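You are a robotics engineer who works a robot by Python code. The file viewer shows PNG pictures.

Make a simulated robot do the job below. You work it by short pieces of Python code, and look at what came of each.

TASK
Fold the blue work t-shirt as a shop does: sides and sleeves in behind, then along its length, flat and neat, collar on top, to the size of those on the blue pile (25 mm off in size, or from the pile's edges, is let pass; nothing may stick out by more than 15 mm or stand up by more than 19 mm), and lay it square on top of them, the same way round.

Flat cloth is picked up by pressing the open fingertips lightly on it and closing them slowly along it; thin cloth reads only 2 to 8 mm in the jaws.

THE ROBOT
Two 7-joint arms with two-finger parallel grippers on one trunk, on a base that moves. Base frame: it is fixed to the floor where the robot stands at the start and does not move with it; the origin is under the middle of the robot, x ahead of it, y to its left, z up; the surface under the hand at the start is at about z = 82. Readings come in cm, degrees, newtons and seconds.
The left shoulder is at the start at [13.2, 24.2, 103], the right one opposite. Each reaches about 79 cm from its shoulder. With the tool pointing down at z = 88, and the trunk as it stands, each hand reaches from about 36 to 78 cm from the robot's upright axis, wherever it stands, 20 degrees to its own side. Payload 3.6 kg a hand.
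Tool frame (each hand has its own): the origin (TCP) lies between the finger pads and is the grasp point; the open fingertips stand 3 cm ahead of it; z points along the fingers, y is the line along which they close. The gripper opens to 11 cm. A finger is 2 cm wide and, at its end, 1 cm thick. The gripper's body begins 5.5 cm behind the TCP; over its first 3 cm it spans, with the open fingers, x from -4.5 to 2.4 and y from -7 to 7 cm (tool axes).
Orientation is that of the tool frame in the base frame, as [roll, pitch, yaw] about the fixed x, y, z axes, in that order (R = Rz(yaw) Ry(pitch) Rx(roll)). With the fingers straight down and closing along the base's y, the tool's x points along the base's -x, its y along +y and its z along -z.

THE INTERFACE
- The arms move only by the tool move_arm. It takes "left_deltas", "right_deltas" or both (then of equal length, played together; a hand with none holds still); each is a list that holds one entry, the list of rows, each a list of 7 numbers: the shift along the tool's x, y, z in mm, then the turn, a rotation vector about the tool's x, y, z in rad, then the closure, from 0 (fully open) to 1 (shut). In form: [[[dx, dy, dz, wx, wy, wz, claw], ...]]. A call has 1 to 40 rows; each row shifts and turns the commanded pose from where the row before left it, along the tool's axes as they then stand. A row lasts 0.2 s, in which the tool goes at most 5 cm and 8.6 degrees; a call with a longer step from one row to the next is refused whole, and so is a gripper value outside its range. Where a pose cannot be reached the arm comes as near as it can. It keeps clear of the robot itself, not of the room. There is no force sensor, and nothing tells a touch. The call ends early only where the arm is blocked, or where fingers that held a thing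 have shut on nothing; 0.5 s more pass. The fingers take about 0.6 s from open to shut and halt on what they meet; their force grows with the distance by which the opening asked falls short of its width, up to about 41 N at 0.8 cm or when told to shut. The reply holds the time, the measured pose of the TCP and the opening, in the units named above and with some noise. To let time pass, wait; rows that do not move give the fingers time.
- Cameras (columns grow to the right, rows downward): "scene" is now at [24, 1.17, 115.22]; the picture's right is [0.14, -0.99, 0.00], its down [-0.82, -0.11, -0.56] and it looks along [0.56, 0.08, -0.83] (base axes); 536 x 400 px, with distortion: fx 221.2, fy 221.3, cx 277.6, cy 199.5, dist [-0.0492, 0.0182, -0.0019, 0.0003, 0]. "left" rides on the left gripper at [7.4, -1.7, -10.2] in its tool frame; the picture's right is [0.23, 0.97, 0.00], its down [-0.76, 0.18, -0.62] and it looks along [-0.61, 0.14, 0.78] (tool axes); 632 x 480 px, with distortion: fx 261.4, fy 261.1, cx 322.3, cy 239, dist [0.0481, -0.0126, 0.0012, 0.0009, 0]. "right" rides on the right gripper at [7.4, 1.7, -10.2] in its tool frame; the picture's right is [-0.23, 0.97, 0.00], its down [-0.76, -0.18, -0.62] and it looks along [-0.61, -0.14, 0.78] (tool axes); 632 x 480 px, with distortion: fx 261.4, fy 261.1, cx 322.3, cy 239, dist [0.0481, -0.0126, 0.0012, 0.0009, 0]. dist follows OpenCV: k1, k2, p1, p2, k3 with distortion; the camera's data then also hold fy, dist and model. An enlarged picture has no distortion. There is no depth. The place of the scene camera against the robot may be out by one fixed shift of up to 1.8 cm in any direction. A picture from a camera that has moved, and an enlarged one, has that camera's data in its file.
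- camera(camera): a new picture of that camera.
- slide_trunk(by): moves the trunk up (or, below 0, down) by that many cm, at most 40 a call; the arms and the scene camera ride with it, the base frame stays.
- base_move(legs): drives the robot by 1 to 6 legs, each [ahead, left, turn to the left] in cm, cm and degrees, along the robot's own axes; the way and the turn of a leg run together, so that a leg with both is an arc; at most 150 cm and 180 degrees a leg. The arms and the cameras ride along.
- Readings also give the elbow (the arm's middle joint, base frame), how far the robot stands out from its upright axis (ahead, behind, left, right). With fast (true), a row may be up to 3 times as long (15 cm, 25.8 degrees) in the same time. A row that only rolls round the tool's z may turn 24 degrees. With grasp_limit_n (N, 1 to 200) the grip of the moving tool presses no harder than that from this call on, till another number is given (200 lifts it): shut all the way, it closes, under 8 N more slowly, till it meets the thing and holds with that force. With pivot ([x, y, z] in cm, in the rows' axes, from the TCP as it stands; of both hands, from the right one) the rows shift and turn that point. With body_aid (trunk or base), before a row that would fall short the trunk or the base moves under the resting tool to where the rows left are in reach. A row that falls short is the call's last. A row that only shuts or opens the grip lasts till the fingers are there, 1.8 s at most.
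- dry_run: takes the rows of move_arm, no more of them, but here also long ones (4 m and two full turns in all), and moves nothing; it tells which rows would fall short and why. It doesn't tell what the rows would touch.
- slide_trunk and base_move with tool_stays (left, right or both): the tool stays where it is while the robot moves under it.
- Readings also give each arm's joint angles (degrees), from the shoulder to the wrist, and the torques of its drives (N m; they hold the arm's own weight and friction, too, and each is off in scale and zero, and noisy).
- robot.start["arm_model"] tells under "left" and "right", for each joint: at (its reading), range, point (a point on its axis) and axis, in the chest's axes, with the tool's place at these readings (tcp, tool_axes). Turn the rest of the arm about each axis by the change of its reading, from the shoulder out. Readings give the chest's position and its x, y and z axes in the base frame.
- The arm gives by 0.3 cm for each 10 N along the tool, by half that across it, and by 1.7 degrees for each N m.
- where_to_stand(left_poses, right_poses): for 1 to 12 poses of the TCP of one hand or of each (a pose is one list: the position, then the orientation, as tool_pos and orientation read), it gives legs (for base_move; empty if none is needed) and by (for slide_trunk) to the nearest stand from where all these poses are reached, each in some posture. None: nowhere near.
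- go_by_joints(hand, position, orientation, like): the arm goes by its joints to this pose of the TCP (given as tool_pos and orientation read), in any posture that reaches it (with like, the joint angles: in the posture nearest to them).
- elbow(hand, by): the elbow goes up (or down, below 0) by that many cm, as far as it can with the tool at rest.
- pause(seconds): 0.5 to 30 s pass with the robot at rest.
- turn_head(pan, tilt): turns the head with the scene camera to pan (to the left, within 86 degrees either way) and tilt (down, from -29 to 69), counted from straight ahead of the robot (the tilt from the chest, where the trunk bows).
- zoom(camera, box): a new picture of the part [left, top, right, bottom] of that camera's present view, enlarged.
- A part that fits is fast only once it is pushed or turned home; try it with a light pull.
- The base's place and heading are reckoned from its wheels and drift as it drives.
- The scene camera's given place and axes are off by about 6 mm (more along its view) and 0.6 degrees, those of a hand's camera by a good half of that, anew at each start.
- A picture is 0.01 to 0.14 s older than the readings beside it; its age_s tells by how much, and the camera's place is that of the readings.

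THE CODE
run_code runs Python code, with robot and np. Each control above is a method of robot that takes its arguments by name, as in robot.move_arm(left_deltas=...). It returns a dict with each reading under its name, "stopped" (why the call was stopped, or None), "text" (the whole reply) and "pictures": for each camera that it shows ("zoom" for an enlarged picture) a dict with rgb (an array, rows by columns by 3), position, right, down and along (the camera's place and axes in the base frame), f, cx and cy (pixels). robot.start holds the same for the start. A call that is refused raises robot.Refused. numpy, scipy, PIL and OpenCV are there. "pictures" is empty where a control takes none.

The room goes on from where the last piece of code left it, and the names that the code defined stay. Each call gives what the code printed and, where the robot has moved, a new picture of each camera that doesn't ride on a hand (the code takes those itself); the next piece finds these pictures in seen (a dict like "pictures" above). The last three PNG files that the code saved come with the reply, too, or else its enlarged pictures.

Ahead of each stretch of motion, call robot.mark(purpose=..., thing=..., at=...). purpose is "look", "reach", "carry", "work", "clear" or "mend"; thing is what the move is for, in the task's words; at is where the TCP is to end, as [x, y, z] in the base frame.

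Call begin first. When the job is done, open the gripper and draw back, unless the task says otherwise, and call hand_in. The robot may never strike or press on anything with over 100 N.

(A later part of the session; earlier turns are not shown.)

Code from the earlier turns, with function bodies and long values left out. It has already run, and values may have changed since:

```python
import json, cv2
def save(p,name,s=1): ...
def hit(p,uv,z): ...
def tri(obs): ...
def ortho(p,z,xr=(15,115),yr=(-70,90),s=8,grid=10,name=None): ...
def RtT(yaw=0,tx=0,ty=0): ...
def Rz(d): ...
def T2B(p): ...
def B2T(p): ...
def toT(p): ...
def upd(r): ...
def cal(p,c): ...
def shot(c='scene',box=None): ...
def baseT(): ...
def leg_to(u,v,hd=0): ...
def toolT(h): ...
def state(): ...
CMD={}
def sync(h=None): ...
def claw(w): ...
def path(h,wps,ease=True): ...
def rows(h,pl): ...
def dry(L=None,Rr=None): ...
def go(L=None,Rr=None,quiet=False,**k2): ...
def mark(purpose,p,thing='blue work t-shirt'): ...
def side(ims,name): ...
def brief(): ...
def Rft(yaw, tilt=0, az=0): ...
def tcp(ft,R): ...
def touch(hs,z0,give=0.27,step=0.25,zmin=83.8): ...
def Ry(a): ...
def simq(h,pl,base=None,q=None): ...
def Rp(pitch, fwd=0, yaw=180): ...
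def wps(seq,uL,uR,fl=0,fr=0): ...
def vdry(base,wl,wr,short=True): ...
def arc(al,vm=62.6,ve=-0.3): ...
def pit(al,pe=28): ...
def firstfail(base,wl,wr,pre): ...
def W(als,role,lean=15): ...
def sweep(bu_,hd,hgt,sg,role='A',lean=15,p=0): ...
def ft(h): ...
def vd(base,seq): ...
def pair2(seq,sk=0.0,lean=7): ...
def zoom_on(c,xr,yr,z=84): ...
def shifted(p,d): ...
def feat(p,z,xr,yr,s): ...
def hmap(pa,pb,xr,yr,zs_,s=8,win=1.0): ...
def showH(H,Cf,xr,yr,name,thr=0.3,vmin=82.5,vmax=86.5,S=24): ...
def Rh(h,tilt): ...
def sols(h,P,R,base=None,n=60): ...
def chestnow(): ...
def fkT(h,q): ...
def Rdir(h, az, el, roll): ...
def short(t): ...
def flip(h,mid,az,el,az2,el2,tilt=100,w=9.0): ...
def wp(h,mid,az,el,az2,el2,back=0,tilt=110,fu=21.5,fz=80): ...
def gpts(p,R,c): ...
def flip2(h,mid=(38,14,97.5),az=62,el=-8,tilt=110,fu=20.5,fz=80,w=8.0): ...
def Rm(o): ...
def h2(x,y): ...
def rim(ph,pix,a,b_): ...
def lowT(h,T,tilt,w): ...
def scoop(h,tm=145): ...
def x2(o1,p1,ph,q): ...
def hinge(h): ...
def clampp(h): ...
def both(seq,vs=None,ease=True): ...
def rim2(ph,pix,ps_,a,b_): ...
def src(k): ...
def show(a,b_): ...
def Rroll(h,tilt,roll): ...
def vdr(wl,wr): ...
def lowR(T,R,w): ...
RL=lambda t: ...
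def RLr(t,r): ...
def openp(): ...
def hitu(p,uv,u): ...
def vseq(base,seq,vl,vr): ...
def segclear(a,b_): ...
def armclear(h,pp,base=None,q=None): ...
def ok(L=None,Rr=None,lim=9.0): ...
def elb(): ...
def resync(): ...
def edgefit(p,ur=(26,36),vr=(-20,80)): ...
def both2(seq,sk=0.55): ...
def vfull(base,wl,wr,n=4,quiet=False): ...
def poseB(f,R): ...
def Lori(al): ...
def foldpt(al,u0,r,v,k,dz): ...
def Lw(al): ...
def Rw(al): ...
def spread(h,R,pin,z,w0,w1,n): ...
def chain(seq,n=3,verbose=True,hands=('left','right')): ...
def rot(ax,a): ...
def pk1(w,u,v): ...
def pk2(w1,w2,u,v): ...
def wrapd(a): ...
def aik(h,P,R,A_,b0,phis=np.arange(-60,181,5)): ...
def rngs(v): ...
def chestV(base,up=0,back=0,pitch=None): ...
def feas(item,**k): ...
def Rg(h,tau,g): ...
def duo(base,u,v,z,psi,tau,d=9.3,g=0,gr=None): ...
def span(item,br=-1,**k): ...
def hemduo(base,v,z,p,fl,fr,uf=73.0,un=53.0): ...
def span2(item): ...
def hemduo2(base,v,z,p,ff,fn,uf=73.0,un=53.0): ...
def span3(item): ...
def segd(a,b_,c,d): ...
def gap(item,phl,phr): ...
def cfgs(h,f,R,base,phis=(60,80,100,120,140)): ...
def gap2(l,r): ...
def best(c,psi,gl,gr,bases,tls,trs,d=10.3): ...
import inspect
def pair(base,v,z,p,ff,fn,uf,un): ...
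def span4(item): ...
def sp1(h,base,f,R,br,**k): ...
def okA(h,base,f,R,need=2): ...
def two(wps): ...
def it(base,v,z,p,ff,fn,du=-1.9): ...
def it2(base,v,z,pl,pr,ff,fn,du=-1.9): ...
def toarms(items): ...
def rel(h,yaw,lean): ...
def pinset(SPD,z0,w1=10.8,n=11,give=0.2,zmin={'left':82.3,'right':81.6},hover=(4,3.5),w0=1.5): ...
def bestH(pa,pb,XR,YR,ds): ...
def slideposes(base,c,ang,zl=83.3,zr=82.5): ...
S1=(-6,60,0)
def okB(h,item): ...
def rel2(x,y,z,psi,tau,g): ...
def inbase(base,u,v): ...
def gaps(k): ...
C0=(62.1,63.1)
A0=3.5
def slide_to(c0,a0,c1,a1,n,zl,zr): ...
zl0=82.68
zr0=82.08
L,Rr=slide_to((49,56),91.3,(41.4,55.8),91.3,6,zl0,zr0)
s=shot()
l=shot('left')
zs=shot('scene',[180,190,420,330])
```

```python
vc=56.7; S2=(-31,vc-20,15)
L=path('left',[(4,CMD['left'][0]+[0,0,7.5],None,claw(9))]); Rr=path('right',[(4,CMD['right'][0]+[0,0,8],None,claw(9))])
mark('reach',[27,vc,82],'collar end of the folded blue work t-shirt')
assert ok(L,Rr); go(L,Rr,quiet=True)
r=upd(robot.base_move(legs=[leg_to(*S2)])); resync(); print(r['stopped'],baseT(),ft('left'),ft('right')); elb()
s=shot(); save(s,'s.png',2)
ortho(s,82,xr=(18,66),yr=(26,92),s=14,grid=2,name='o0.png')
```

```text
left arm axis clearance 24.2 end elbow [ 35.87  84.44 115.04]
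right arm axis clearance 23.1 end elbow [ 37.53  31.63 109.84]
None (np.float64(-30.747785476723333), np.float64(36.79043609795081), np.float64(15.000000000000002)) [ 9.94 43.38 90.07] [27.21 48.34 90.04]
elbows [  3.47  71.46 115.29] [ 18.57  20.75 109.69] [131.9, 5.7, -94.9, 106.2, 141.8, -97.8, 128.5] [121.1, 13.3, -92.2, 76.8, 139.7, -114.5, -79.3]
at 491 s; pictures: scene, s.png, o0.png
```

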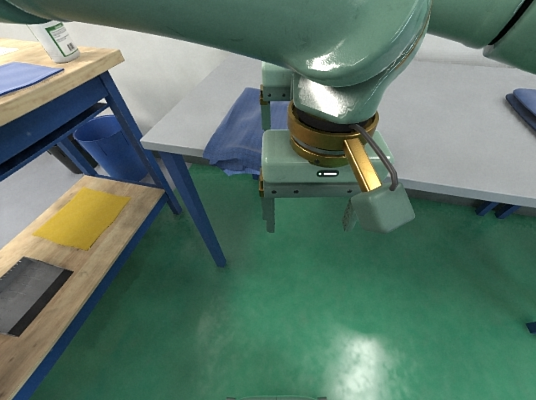

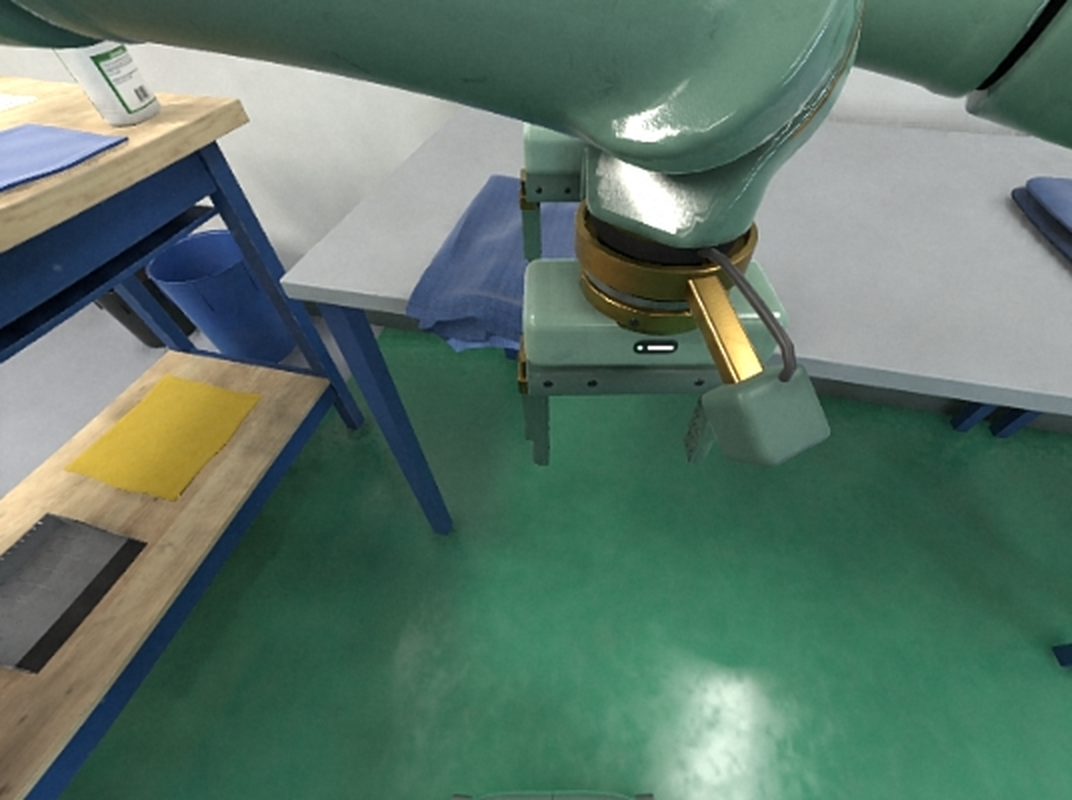

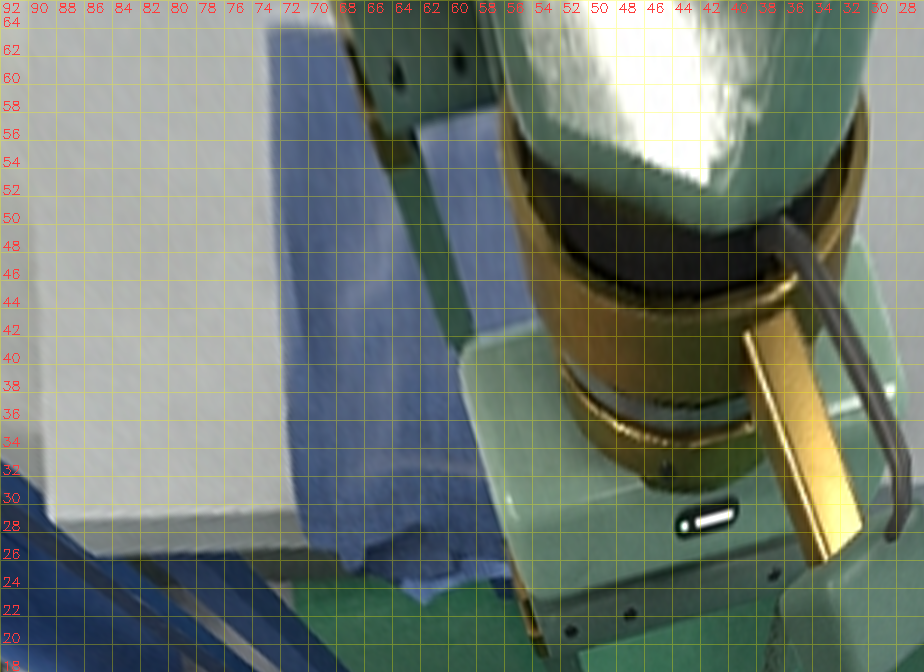

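```python
state()
GAM={'left':12,'right':20}; PS=1.3
def Rs(h,tau,g=None): return Rz(PS)@Rg(h,tau,GAM[h] if g is None else g)
vc=57.0; D=9.7
L=path('left',[(8,tcp([15,60,91],Rz(-45)@Rp(0,12,0)),Rz(-45)@Rp(0,12,0),None),(7,tcp([20,vc+D+1,90],Rs('left',40)),Rs('left',40),None),(9,tcp([20,vc+D,80.5],Rs('left',98)),Rs('left',98),claw(7))])
Rr=path('right',[(8,tcp([28,43,92],Rz(-38)@Rp(0,12,180)),Rz(-38)@Rp(0,12,180),None),(7,tcp([23,vc-D-2,91],Rs('right',40)),Rs('right',40),None),(9,tcp([20,vc-D,80.2],Rs('right',98)),Rs('right',98),claw(7))])
print(ok(L,Rr))
for h,pp in (('left',L),('right',Rr)):
    o=simq(h,pp); print(h,[np.round(k[2]) for k in o[::4]],o[-1][0])
print('hand gap',min(np.linalg.norm(gpts(*a)[:,None]-gpts(*b)[None],axis=-1).min() for a,b in zip(L,Rr)))
G_=np.vstack([gpts(*a) for a in L+Rr]); m=(G_[:,0]>23)&(G_[:,2]<87); print('near rim',G_[m])
```

```text
left [ 9.94 43.38 93.07] z [ 0. -0. -1.] x [-0.96 -0.27 -0.  ] w 8.99 q [131.9, 5.7, -94.9, 106.2, 141.8, -97.8, 128.5] tq [18.24, 3.69, 6.46, -1.45]
right [27.21 48.34 93.04] z [ 0.  0. -1.] x [0.96 0.27 0.  ] w 9.05 q [121.1, 13.3, -92.2, 76.8, 139.7, -114.5, -79.3] tq [17.23, 1.18, 6.09, -1.02]
base [-30.75  36.79  15.  ] chest [-19.77  39.97 103.54] [0.949, -0.0054, -0.3151] trunk [-14.9, 61.4] stopped None t 491.1
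right_deltas step too big 21.637096195972457 8.872780797526 24
left arm axis clearance 31.7 end elbow [-12.2   87.1   85.82]
right arm axis clearance 24.3 end elbow [ 12.05  37.12 106.73]
False
left [array([  3.,  74., 114.]), array([ -1.,  83., 109.]), array([ -3.,  87., 105.]), array([ -4.,  88., 103.]), array([-7., 89., 97.]), array([-11.,  89.,  90.])] [  65.06   43.57  -97.23  121.7   -23.57 -103.94   47.46]
right [array([ 19.,  20., 111.]), array([ 18.,  18., 114.]), array([ 17.,  16., 116.]), array([ 16.,  11., 117.]), array([ 16.,  15., 116.]), array([ 18.,  25., 109.])] [ 120.84  -22.   -146.    118.41  112.48 -163.    168.64]
hand gap 7.485627996372767
near rim []
at 491 s; pictures: scene
```

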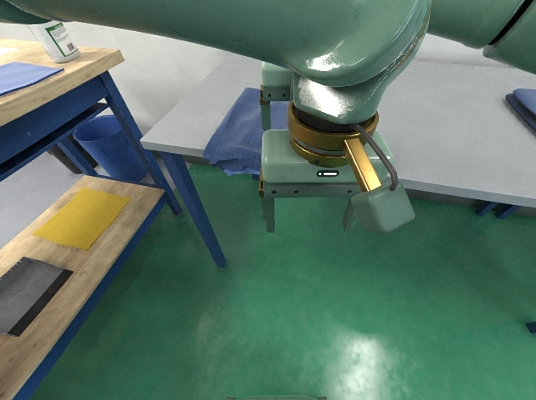

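```python
A_,b0=chestnow()
poses=[('in40',23,91,40),('in70',21,86,70),('lvl98',20,80.2,98),('up120',28,77,120),('up135',29,78,135),('grip',29.7,82.5,90),('l70',31,91,70),('l55',33,99,55),('l35',36,110,35)]
for h,vv in (('right',vc-D),('left',vc+D)):
    print(h)
    for nm,u,z,ta in poses:
        R=Rs(h,ta); o=[x for x in aik(h,tcp([u,vv,z],R),R,A_,b0,np.arange(-20,161,20)) if x[1][5]<0]
        print('  %-6s'%nm,' '.join('%d:(%d,%d,%d)'%(x[0],x[1][4],x[1][5],x[1][6]) for x in o))
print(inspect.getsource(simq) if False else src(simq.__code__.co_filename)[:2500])
```

```text
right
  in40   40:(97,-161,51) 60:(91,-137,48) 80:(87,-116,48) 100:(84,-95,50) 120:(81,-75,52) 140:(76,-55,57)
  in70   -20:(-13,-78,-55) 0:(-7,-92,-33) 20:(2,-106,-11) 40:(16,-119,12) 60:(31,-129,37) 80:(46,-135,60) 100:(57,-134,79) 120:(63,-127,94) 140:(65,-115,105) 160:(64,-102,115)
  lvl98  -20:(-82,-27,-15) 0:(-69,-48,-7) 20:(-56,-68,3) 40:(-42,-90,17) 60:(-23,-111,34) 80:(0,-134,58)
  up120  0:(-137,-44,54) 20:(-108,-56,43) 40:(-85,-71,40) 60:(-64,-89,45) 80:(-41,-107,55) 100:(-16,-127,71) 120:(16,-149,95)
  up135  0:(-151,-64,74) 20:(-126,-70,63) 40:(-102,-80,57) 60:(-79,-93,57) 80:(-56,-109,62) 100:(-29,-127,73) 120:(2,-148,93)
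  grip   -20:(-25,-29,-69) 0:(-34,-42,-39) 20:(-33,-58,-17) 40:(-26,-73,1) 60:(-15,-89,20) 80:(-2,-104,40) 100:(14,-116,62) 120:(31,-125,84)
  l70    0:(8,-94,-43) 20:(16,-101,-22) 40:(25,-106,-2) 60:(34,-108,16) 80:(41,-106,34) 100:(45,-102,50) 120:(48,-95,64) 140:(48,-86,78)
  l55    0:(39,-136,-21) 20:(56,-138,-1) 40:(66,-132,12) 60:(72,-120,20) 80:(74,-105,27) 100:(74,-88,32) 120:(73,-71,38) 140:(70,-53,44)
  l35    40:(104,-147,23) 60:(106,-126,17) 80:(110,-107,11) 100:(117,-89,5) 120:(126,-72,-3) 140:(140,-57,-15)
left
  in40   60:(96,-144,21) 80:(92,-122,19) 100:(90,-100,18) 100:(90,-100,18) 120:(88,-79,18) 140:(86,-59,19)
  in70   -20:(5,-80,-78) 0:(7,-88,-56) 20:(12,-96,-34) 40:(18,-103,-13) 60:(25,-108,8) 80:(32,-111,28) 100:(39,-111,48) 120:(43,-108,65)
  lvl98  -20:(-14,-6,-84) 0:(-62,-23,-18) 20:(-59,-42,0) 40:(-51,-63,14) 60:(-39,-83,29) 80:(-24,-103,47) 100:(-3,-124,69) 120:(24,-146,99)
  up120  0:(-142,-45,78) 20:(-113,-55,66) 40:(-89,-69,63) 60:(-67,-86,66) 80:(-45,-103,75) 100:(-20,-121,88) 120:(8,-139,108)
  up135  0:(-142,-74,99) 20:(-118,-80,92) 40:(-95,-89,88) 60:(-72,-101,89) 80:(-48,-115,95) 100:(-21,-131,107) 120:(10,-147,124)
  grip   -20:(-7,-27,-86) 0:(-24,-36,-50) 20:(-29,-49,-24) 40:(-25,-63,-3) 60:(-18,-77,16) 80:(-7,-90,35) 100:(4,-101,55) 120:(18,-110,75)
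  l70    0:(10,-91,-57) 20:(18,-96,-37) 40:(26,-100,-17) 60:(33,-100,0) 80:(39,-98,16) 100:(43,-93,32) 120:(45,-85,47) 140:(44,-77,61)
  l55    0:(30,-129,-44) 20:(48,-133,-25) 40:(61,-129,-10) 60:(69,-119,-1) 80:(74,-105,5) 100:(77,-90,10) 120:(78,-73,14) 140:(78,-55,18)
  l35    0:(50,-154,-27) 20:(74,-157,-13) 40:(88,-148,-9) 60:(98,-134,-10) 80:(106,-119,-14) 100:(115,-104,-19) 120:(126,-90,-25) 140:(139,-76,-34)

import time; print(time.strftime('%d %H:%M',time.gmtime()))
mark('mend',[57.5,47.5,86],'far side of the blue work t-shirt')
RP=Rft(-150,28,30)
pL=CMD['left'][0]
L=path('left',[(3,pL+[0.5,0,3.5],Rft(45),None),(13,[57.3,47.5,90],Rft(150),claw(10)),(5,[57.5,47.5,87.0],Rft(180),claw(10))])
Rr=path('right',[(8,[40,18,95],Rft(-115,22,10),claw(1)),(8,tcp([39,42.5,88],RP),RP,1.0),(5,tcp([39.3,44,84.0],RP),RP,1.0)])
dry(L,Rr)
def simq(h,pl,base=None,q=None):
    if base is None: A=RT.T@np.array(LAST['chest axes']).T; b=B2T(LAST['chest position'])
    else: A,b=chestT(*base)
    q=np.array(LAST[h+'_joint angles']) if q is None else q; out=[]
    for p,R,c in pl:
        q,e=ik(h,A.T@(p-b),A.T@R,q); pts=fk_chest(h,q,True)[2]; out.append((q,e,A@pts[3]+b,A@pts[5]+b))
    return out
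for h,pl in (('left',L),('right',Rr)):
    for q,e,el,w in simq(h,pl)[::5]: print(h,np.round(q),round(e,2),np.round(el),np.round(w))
at 491 s; pictures: none, as the robot has not moved
```

```python
mark('reach',[27,vc,82],'collar end of the folded blue work t-shirt')
r=upd(robot.elbow(hand='right',by=-14)); print(r['stopped']); elb()
L=path('left',[(9,tcp([15,60,91],Rz(-45)@Rp(0,12,0)),Rz(-45)@Rp(0,12,0),None),(7,tcp([20,vc+D+1,90],Rs('left',40)),Rs('left',40),None),(9,tcp([20.5,vc+D,80.5],Rs('left',98)),Rs('left',98),claw(7))])
Rr=path('right',[(9,tcp([28,43,92],Rz(-38)@Rp(0,12,180)),Rz(-38)@Rp(0,12,180),None),(7,tcp([23,vc-D-3,91],Rs('right',40,8)),Rs('right',40,8),None),(9,tcp([20.5,vc-D,80.2],Rs('right',98)),Rs('right',98),claw(7))])
good=ok(L,Rr)
for h,pp in (('left',L),('right',Rr)):
    o=simq(h,pp); print(h,[np.round(k[2]) for k in o[::4]],np.round(o[-1][0]),max(k[1] for k in o))
print('hand gap',min(np.linalg.norm(gpts(*a)[:,None]-gpts(*b)[None],axis=-1).min() for a,b in zip(L,Rr)))
G_=np.vstack([gpts(*a) for a in L+Rr]); m=(G_[:,0]>23)&(G_[:,2]<87); print('near rim',G_[m],good)
```

```text
None
elbows [  3.47  71.46 115.29] [ 18.79  23.4  100.  ] [132.0, 5.8, -94.8, 106.2, 141.8, -97.8, 128.5] [100.1, 7.9, -59.0, 76.7, 142.5, -158.1, -49.3]
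right_deltas step too big 21.989461397392404 8.710849746790984 25
left arm axis clearance 31.4 end elbow [-11.94  86.99  85.82]
right arm axis clearance 16.8 end elbow [17.38 21.4  92.24]
left [array([  3.,  74., 114.]), array([  0.,  82., 110.]), array([ -3.,  87., 105.]), array([ -4.,  88., 104.]), array([-6., 89., 98.]), array([-10.,  89.,  92.]), array([-12.,  87.,  86.])] [  65.   43.  -97.  121.  -23. -103.   47.] 0.004935994978657179
right [array([ 19.,  22., 101.]), array([ 20.,  19., 103.]), array([ 19.,  18., 106.]), array([ 19.,  14., 105.]), array([ 19.,  14., 105.]), array([ 19.,  18., 100.]), array([17., 21., 92.])] [  92.   10. -131.  118.   40. -163.   98.] 0.01757876273222121
hand gap 7.500436723913563
near rim [] False
at 492 s; pictures: scene
```

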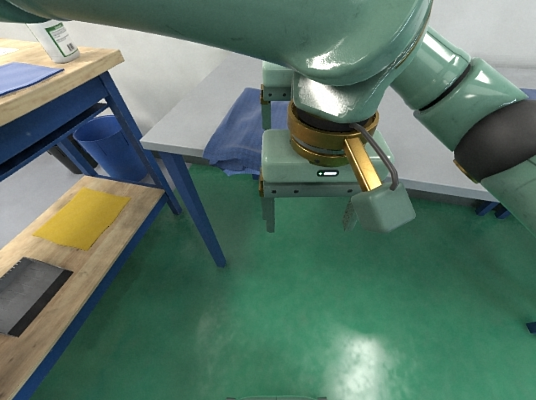

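```python
def rp(g1,g2,t2=80):
    return path('right',[(9,tcp([28,42,92],Rz(-40)@Rp(0,12,180)),Rz(-40)@Rp(0,12,180),None),(8,tcp([24,vc-D-7,91],Rs('right',40,g1)),Rs('right',40,g1),None),(6,tcp([21,vc-D-5,84],Rs('right',t2,g2)),Rs('right',t2,g2),None),(6,tcp([20.5,vc-D,80.2],Rs('right',100)),Rs('right',100),claw(7))])
for g1,g2,t2 in ((0,0,80),(-10,-10,80),(-15,-15,85),(-20,-20,85)):
    Rr=rp(g1,g2,t2); o=simq('right',Rr); a=np.array(rows('right',Rr)); print(g1,g2,np.round(o[-1][0]),np.round(o[-1][2]),round(min(k[0][5] for k in o)),np.degrees(np.linalg.norm(a[:,3:6],axis=1).max()).round(1))
```

```text
0 0 [ 120.  -22. -146.  117.  114. -163.  170.] [ 12.  37. 107.] -163 7.5
-10 -10 [ 120.  -22. -146.  117.  114. -163.  170.] [ 12.  37. 107.] -163 7.7
-15 -15 [ 120.  -22. -146.  117.  114. -163.  170.] [ 12.  37. 107.] -163 7.9
-20 -20 [ 120.  -22. -146.  117.  114. -163.  170.] [ 12.  37. 107.] -163 8.1
at 492 s; pictures: none, as the robot has not moved
```

```python
def rp(g1,g2,t2=75,v1=-2,v2=0):
    return path('right',[(9,tcp([26,45,92],Rz(-40)@Rp(0,12,180)),Rz(-40)@Rp(0,12,180),None),(8,tcp([23,vc-D+v1,90],Rs('right',40,g1)),Rs('right',40,g1),None),(5,tcp([21,vc-D+v2,84],Rs('right',t2,g2)),Rs('right',t2,g2),None),(4,tcp([20.5,vc-D,80.2],Rs('right',100)),Rs('right',100),claw(7))])
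for g1,g2 in ((20,20),(25,28),(32,34)):
    Rr=rp(g1,g2); o=simq('right',Rr); a=np.array(rows('right',Rr)); print(g1,g2,np.degrees(np.linalg.norm(a[:,3:6],axis=1).max()).round(1))
    for k in o[8::3]+o[-1:]: print('   ',np.round(k[0]),np.round(k[2]))
```

```text
20 20 7.6
    [ 116.   15.  -80.   88.  141. -140.    1.] [ 19.  20. 107.]
    [ 109.   24.  -73.  106.  123. -128.   14.] [ 19.  15. 104.]
    [ 102.   30.  -71.  123.  102. -120.   32.] [ 19.  12. 101.]
    [  95.   30.  -77.  135.   78. -122.   51.] [19. 12. 97.]
    [  87.   24.  -95.  136.   45. -133.   57.] [17. 15. 92.]
    [  83.   20. -113.  127.   19. -137.   63.] [16. 16. 89.]
    [  81.   17. -121.  117.    8. -141.   68.] [16. 17. 88.]
25 28 7.8
    [ 116.   15.  -80.   88.  141. -140.    1.] [ 19.  20. 107.]
    [ 107.   24.  -71.  106.  122. -127.   12.] [ 19.  15. 103.]
    [  98.   31.  -66.  124.  100. -117.   27.] [19. 11. 99.]
    [  87.   33.  -69.  137.   71. -116.   40.] [17. 10. 94.]
    [  77.   31.  -87.  139.   29. -113.   37.] [15. 10. 89.]
    [  72.   27. -102.  128.   -2. -117.   41.] [13. 12. 85.]
    [  68.   23. -107.  117.  -15. -122.   46.] [12. 14. 83.]
32 34 8.0
    [ 116.   15.  -80.   88.  141. -140.    1.] [ 19.  20. 107.]
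    [ 105.   25.  -68.  107.  121. -126.   10.] [ 19.  14. 102.]
    [  91.   33.  -60.  126.   97. -113.   20.] [18. 10. 96.]
    [  77.   36.  -60.  139.   65. -106.   26.] [15.  8. 90.]
    [ 65.  35. -75. 140.  20. -96.  19.] [12.  7. 85.]
    [ 57.  30. -88. 129. -17. -97.  23.] [ 9.  9. 81.]
    [  53.   25.  -92.  117.  -33. -103.   29.] [ 7. 11. 79.]
at 492 s; pictures: none, as the robot has not moved
```

```python
Rr=rp(25,28)
L=path('left',[(9,tcp([15,60,91],Rz(-45)@Rp(0,12,0)),Rz(-45)@Rp(0,12,0),None),(8,tcp([20,vc+D+1,90],Rs('left',40)),Rs('left',40),None),(9,tcp([20.5,vc+D,80.5],Rs('left',100)),Rs('left',100),claw(7))])
good=ok(L,Rr)
hg=min(np.linalg.norm(gpts(*a)[:,None]-gpts(*b)[None],axis=-1).min() for a,b in zip(L,Rr)); print('hand gap',hg)
G_=np.vstack([gpts(*a) for a in L+Rr]); m=(G_[:,0]>23)&(G_[:,2]<87); print('near rim',G_[m],good)
if good and hg>5 and not m.any():
    go(L,Rr,quiet=True); brief(); elb()
    s=shot(); l=shot('left'); rr=shot('right'); side([l['rgb'],rr['rgb']],'h.png')
    zs=zoom_on('scene',(20,62),(38,76),82); save(zs,'s.png',2)
    ortho(s,82,xr=(18,66),yr=(26,92),s=14,grid=2,name='o0.png')
```

```text
left arm axis clearance 31.4 end elbow [-11.93  86.78  85.56]
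right arm axis clearance 16.8 end elbow [12.2  13.7  83.01]
hand gap 6.762048719939647
near rim [] True
l z=80.08 cmd=79.99 w=6.89 tq=[13.27, 3.1, 4.99, 3.49, -0.53, -0.33] | r z=79.75 cmd=79.71 w=7.03 tq=[10.44, -0.42, 4.5, 4.46, -0.84, -0.53]
elbows [-11.59  86.7   85.8 ] [13.75 14.96 84.89] [65.9, 42.4, -98.4, 119.4, -24.9, -105.2, 50.1] [73.7, 21.0, -113.2, 116.9, -6.6, -129.4, 53.7]
at 499 s; pictures: scene, h.png, s.png, o0.png
```

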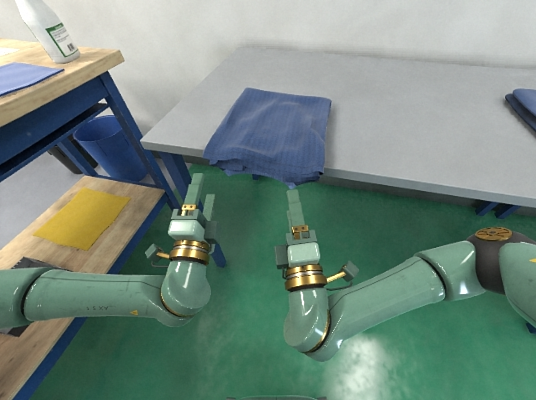

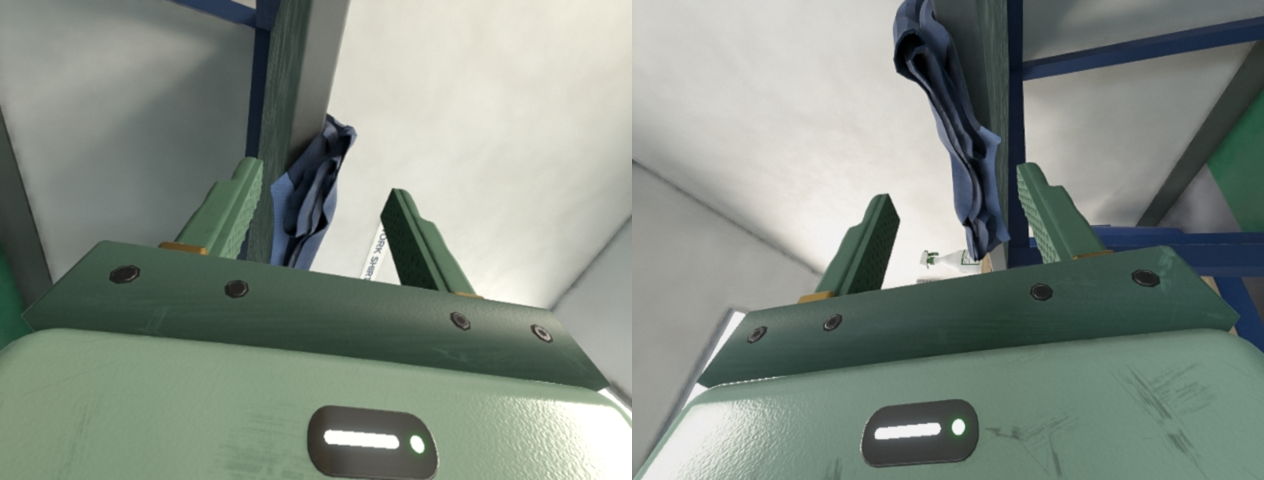

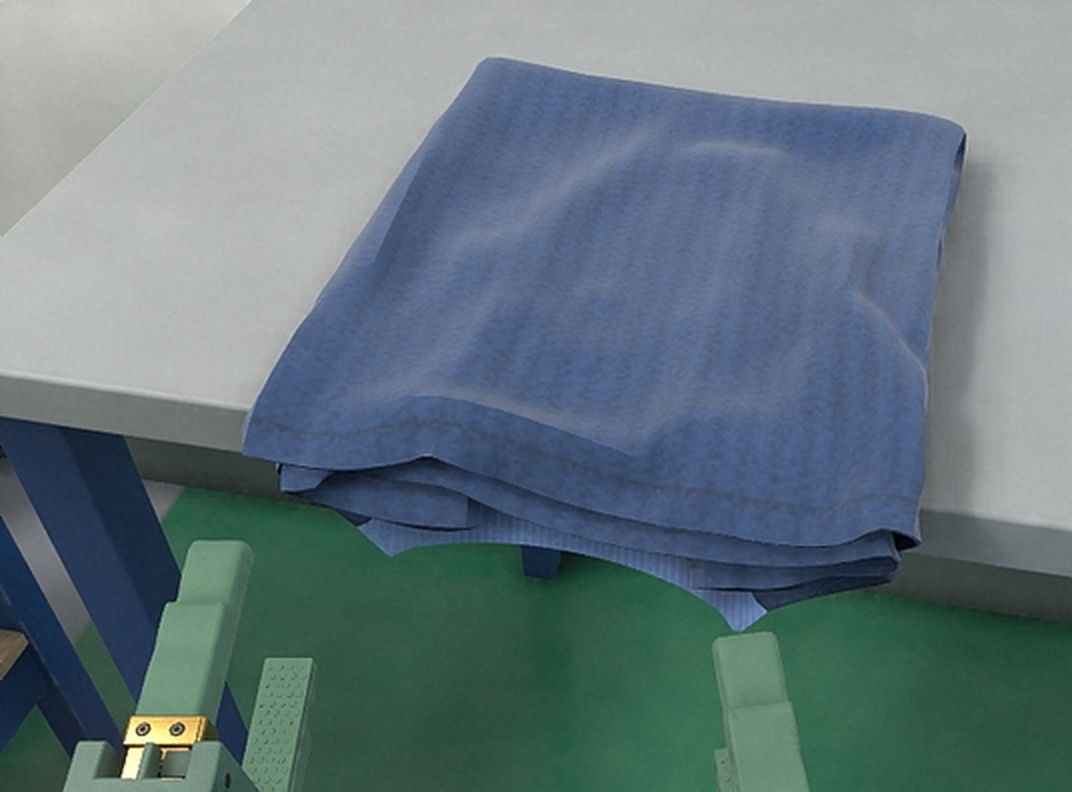

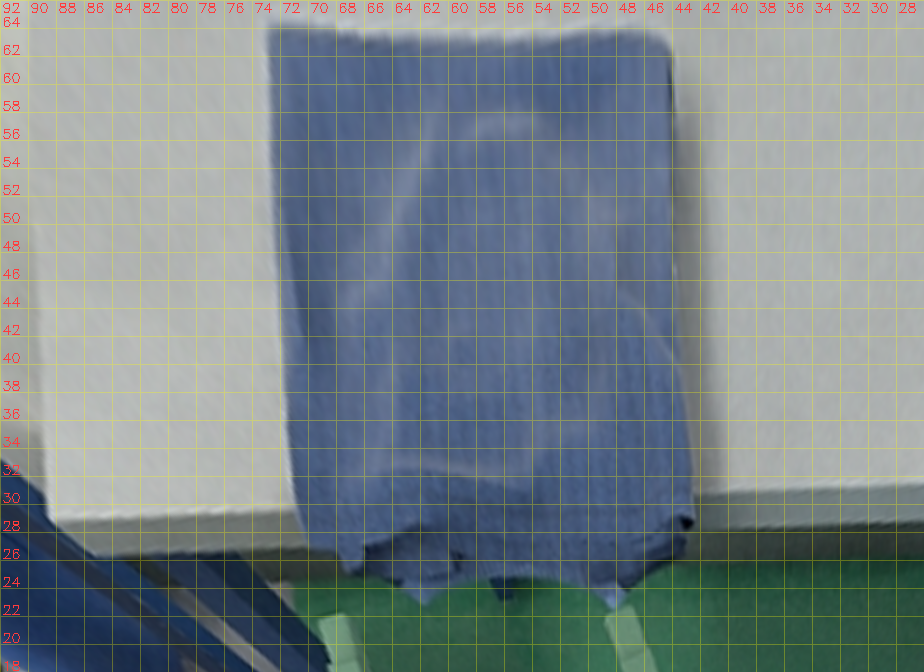

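```python
zl=shot('left',[220,90,400,290]); zr=shot('right',[220,0,420,280])
def P2(*a): return np.array(a,float)
print('left tip',tri([(zs,P2(195.5,278)),(l,P2(272,187))]))
print('right tip',tri([(zs,P2(369,315)),(rr,P2(369,138))]))
print('left hem corner',tri([(zs,P2(121.5,226)),(l,P2(355,135))]))
print('right hem corner',tri([(zs,P2(458,271)),(rr,P2(266,66))]))
for nm,cam,pts in (('L top',l,[(349,0),(338,57),(327,113)]),('L bot',l,[(308,0),(290,150)]),('R top',rr,[(302,0),(310,20)]),('R bot',rr,[(346,0),(358,125)])):
    for p in pts:
        print(nm,p,[np.round(hitu(cam,P2(*p),u),2) for u in (29.9,30.6)])
print('scene edge',[np.round(hit(zs,P2(*p),82),2) for p in ((0,187.5),(120,203.5),(463,253),(535,263))])
side([cv2.resize(zl['rgb'],None,fx=1.4,fy=1.4),cv2.resize(zr['rgb'],None,fx=1.4,fy=1.4)],'h.png'); print(l['position'],rr['position'],zl['rgb'].shape,zr['rgb'].shape)
```

```text
left tip (array([26.9 , 64.54, 78.  ]), [array([-6.6, -5.8]), array([-6.4,  6.7])])
right tip (array([26.39, 48.58, 77.66]), [array([ 0.6, -0.4]), array([0.4, 0.8])])
left hem corner (array([25.77, 69.56, 83.26]), [array([-8.8, -4. ]), array([-7.3,  7.5])])
right hem corner (array([26.91, 42.76, 83.31]), [array([-5.3,  1.5]), array([-4.4, -7.6])])
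L top (349, 0) [array([29.9 , 78.3 , 82.31]), array([30.6 , 78.52, 82.48])]
L top (338, 57) [array([29.9 , 74.99, 82.34]), array([30.6 , 75.12, 82.51])]
L top (327, 113) [array([29.9 , 71.15, 82.35]), array([30.6 , 71.16, 82.53])]
L bot (308, 0) [array([29.9 , 77.51, 79.49]), array([30.6 , 77.71, 79.59])]
L bot (290, 150) [array([29.9 , 67.73, 79.81]), array([30.6 , 67.63, 79.91])]
R top (302, 0) [array([29.9 , 41.74, 81.04]), array([30.6 , 41.97, 81.2 ])]
R top (310, 20) [array([29.9 , 42.68, 80.83]), array([30.6 , 42.95, 80.97])]
R bot (346, 0) [array([29.9 , 42.17, 78.65]), array([30.6 , 42.42, 78.72])]
R bot (358, 125) [array([29.9 , 50.11, 78.67]), array([30.6 , 50.66, 78.74])]
scene edge [array([28.81, 82.29, 82.  ]), array([29.48, 71.18, 82.  ]), array([30.75, 42.25, 82.  ]), array([31.04, 36.71, 82.  ])]
[ 6.51 70.86 76.38] [11.37 35.59 76.89] (479, 632, 3) (479, 632, 3)
at 499 s; pictures: h.png
```

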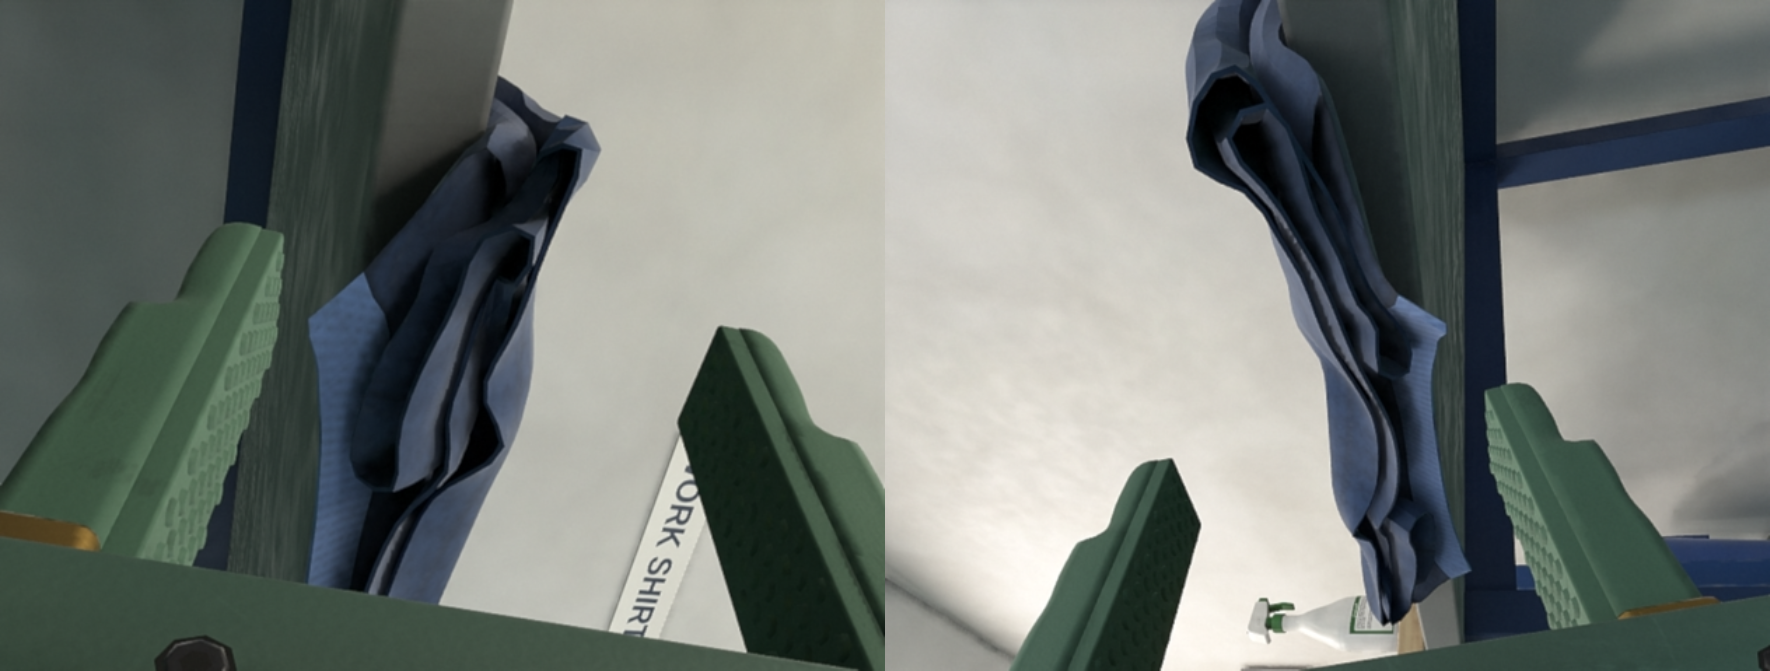

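```python
l0,r0=l,rr
VV={'left':66.5,'right':47.4}; ZT={'left':82.3,'right':81.45}; UE={'left':29.7,'right':30.5}
def lw(h,du,dz,tau,w=7): return lowR([UE[h]+du,VV[h],ZT[h]+dz],Rs(h,tau),w)
L=path('left',[(4,*lw('left',-5.8,-7.0,120)),(4,*lw('left',-1.8,-4.8,130))]); Rr=path('right',[(4,*lw('right',-5.8,-6.8,120)),(4,*lw('right',-1.8,-4.6,130))])
if ok(L,Rr):
    go(L,Rr,quiet=True); brief(); elb()
    l=shot('left'); rr=shot('right'); side([l['rgb'],rr['rgb']],'h.png')
    zs=zoom_on('scene',(20,42),(38,76),81); save(zs,'s.png',2)
```

```text
left arm axis clearance 25.0 end elbow [-7.69 79.43 81.46]
right arm axis clearance 17.1 end elbow [13.92 17.7  85.07]
l z=78.41 cmd=78.29 w=6.89 tq=[17.41, 1.18, 4.66, 2.9, -0.31, -0.25] | r z=77.76 cmd=77.72 w=7.03 tq=[11.82, 0.51, 4.18, 2.83, -0.51, -0.54]
elbows [-7.68 79.6  81.59] [13.93 17.69 85.  ] [62.0, 25.9, -94.0, 81.0, -47.7, -112.7, 80.6] [75.4, 15.8, -120.3, 84.2, -25.4, -130.0, 67.9]
at 501 s; pictures: scene, h.png, s.png
```

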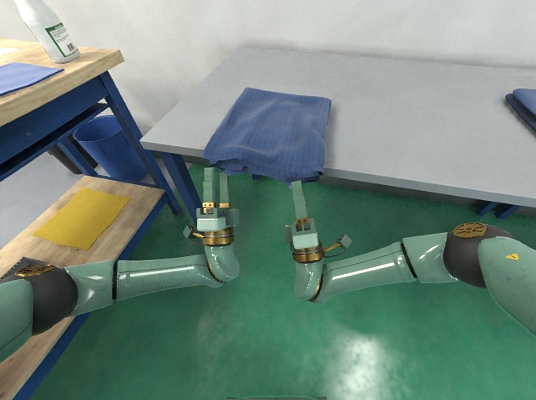

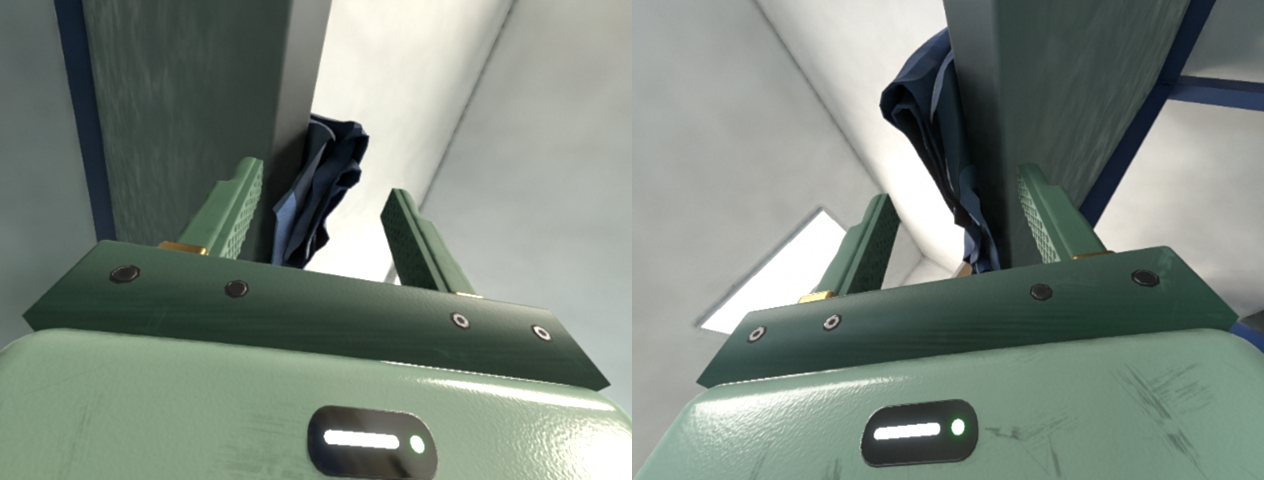

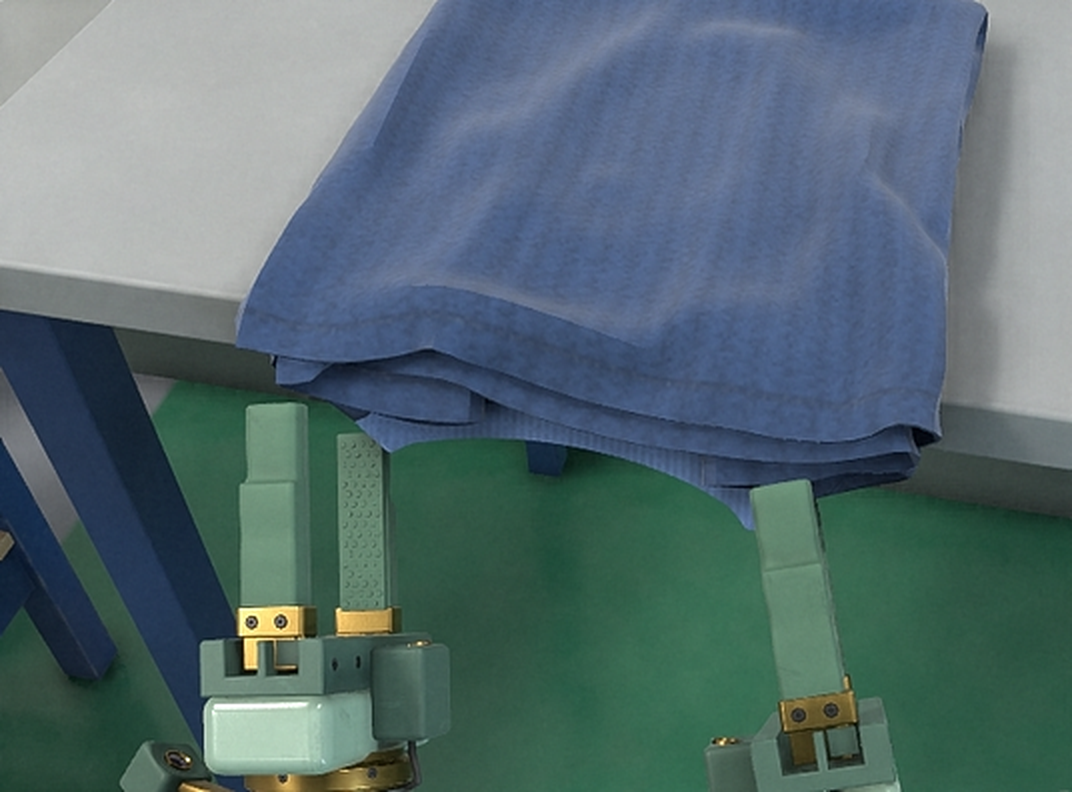

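```python
def edgeline(ca,pa,cb,pb,v):
    def plane(c,ps):
        d=[hitu(c,P2(*p),30.)-c['position'] for p in ps]; n=np.cross(d[0],d[-1]); return n/np.linalg.norm(n),c['position']
    (n1,o1),(n2,o2)=plane(ca,pa),plane(cb,pb)
    return np.linalg.solve(np.array([n1,n2,[0,1,0]]),[n1@o1,n2@o2,v])
def refine(cam,pts,w=4):
    g=cam['rgb'].astype(float).mean(2); out=[]
    for x,y in pts:
        y=int(np.clip(y,1,g.shape[0]-2)); row=g[y-1:y+2,int(x)-w:int(x)+w+1].mean(0); d=np.abs(np.diff(row)); k=d.argmax(); ks=np.arange(max(k-1,0),min(k+2,len(d)))
        out.append((int(x)-w+0.5+(d[ks]*ks).sum()/d[ks].sum(),y))
    return out
a=refine(l0,[(349,2),(328,108)]); b=refine(l,[(331,2),(311,108)]); print(a,b)
print('left top',[edgeline(l0,a,l,b,v) for v in (76,72,66.5)])
a=refine(l0,[(308,2),(290,150)]); b=refine(l,[(292,2),(274,150)]); print(a,b)
print('left bottom',[edgeline(l0,a,l,b,v) for v in (76,72,66.5)])
a=refine(r0,[(346,2),(357,115)]); b=refine(rr,[(359,2),(371,150)]); print(a,b)
print('right bottom',[edgeline(r0,a,rr,b,v) for v in (42,45,47.4)])
print('left tip',tri([(l0,P2(272,187)),(l,P2(274,208))]))
zl=shot('left',[220,90,400,290]); zr=shot('right',[230,0,430,280]); side([cv2.resize(zl['rgb'],None,fx=1.2,fy=1.2),cv2.resize(zr['rgb'],None,fx=1.2,fy=1.2)],'h.png')
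```

```text
[(np.float64(349.5328947368421), 2), (np.float64(326.67267759562844), 108)] [(np.float64(331.27032258064514), 2), (np.float64(310.6085899513776), 108)]
left top [array([29.98, 76.  , 82.35]), array([30.16, 72.  , 82.32]), array([30.41, 66.5 , 82.28])]
[(np.float64(311.0048076923077), 2), (np.float64(286.80434782608694), 150)] [(np.float64(292.5054054054054), 2), (np.float64(277.08), 150)]
left bottom [array([29.79, 76.  , 79.67]), array([29.55, 72.  , 79.57]), array([29.22, 66.5 , 79.43])]
[(np.float64(344.31879194630875), 2), (np.float64(357.5876494023904), 115)] [(np.float64(358.655737704918), 2), (np.float64(367.94776119402985), 150)]
right bottom [array([30.65, 42.  , 78.84]), array([30.42, 45.  , 78.76]), array([30.23, 47.4 , 78.69])]
left tip (array([27.59, 65.07, 78.52]), [array([ 0.6, -1.4]), array([-0.4,  2. ])])
at 501 s; pictures: h.png
```

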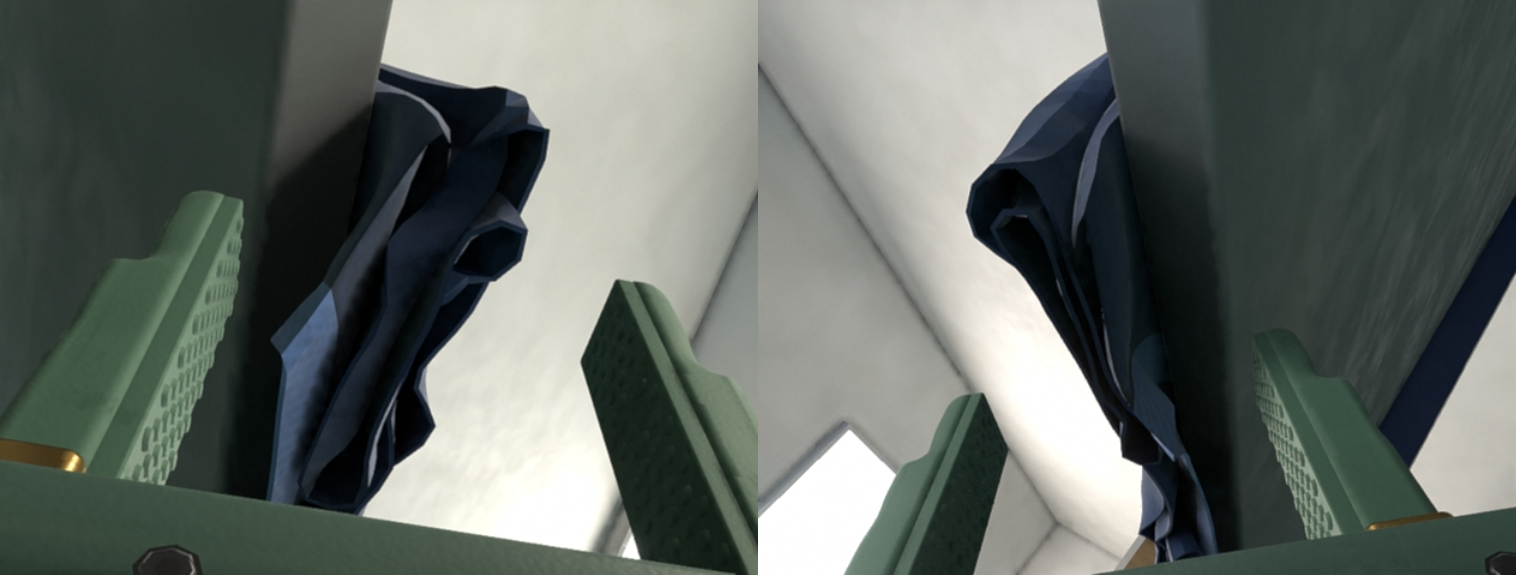

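```python
state()
UE={'left':30.1,'right':30.6}; ZT={'left':82.3,'right':81.5}
def scoop2(h): return path(h,[(3,*lw(h,-1.25,-3.6,138)),(2,*lw(h,-1.25,-2.4,135)),(3,*lw(h,-1.2,-1.4,122)),(4,*lw(h,-0.95,-0.4,104,6.5)),(3,*lw(h,-0.75,0.1,90,6))])
L,Rr=scoop2('left'),scoop2('right')
for h,pp in (('left',L),('right',Rr)):
    G_=np.vstack([gpts(*a) for a in pp]); m=(G_[:,2]>ZT[h]-2.9)&(G_[:,2]<ZT[h]+0.1); print(h,'edge gap',UE[h]-G_[m,0].max(),np.round(simq(h,pp)[-1][0]))
mark('reach',[27,56.5,85],'collar end of the folded blue work t-shirt')
if ok(L,Rr):
    go(L,Rr,quiet=True); brief(); elb()
    l=shot('left',[160,0,480,300]); rr=shot('right',[160,0,480,300]); side([l['rgb'],rr['rgb']],'h.png')
    zs=zoom_on('scene',(20,42),(38,76),83); save(zs,'s.png',2)
```

```text
left [23.42 65.72 78.41] z [0.75 0.22 0.63] x [-0.18  0.97 -0.13] w 6.89 q [62.0, 25.9, -94.0, 81.0, -47.7, -112.7, 80.6] tq [17.41, 1.18, 4.66, 2.9]
right [24.3  46.32 77.76] z [0.71 0.36 0.6 ] x [ 0.28 -0.93  0.22] w 7.03 q [75.4, 15.8, -120.3, 84.2, -25.4, -130.0, 67.9] tq [11.82, 0.51, 4.18, 2.83]
base [-30.73  36.83  15.  ] chest [-19.78  39.97 103.5 ] [0.949, -0.0057, -0.3151] trunk [-14.9, 61.4] stopped None t 500.9
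left edge gap 0.41706726508760283 [ 80.  38. -91. 116.  -2. -94.  35.]
right edge gap 0.27997358750242185 [  90.   27. -108.  118.    9. -112.   51.]
left arm axis clearance 22.8 end elbow [-6.34 86.15 90.21]
right arm axis clearance 16.0 end elbow [17.67 12.97 92.97]
l z=85.51 cmd=85.40 w=5.88 tq=[17.84, 0.53, 6.28, 2.42, -0.61, -0.2] | r z=84.64 cmd=84.60 w=6.05 tq=[12.64, -0.15, 6.08, 2.02, -1.01, -0.6]
elbows [-6.37 86.16 90.31] [17.64 12.91 93.  ] [79.7, 38.2, -91.4, 116.5, -1.9, -94.1, 34.8] [89.9, 27.0, -107.9, 118.6, 8.8, -111.4, 50.5]
at 505 s; pictures: scene, h.png, s.png
```

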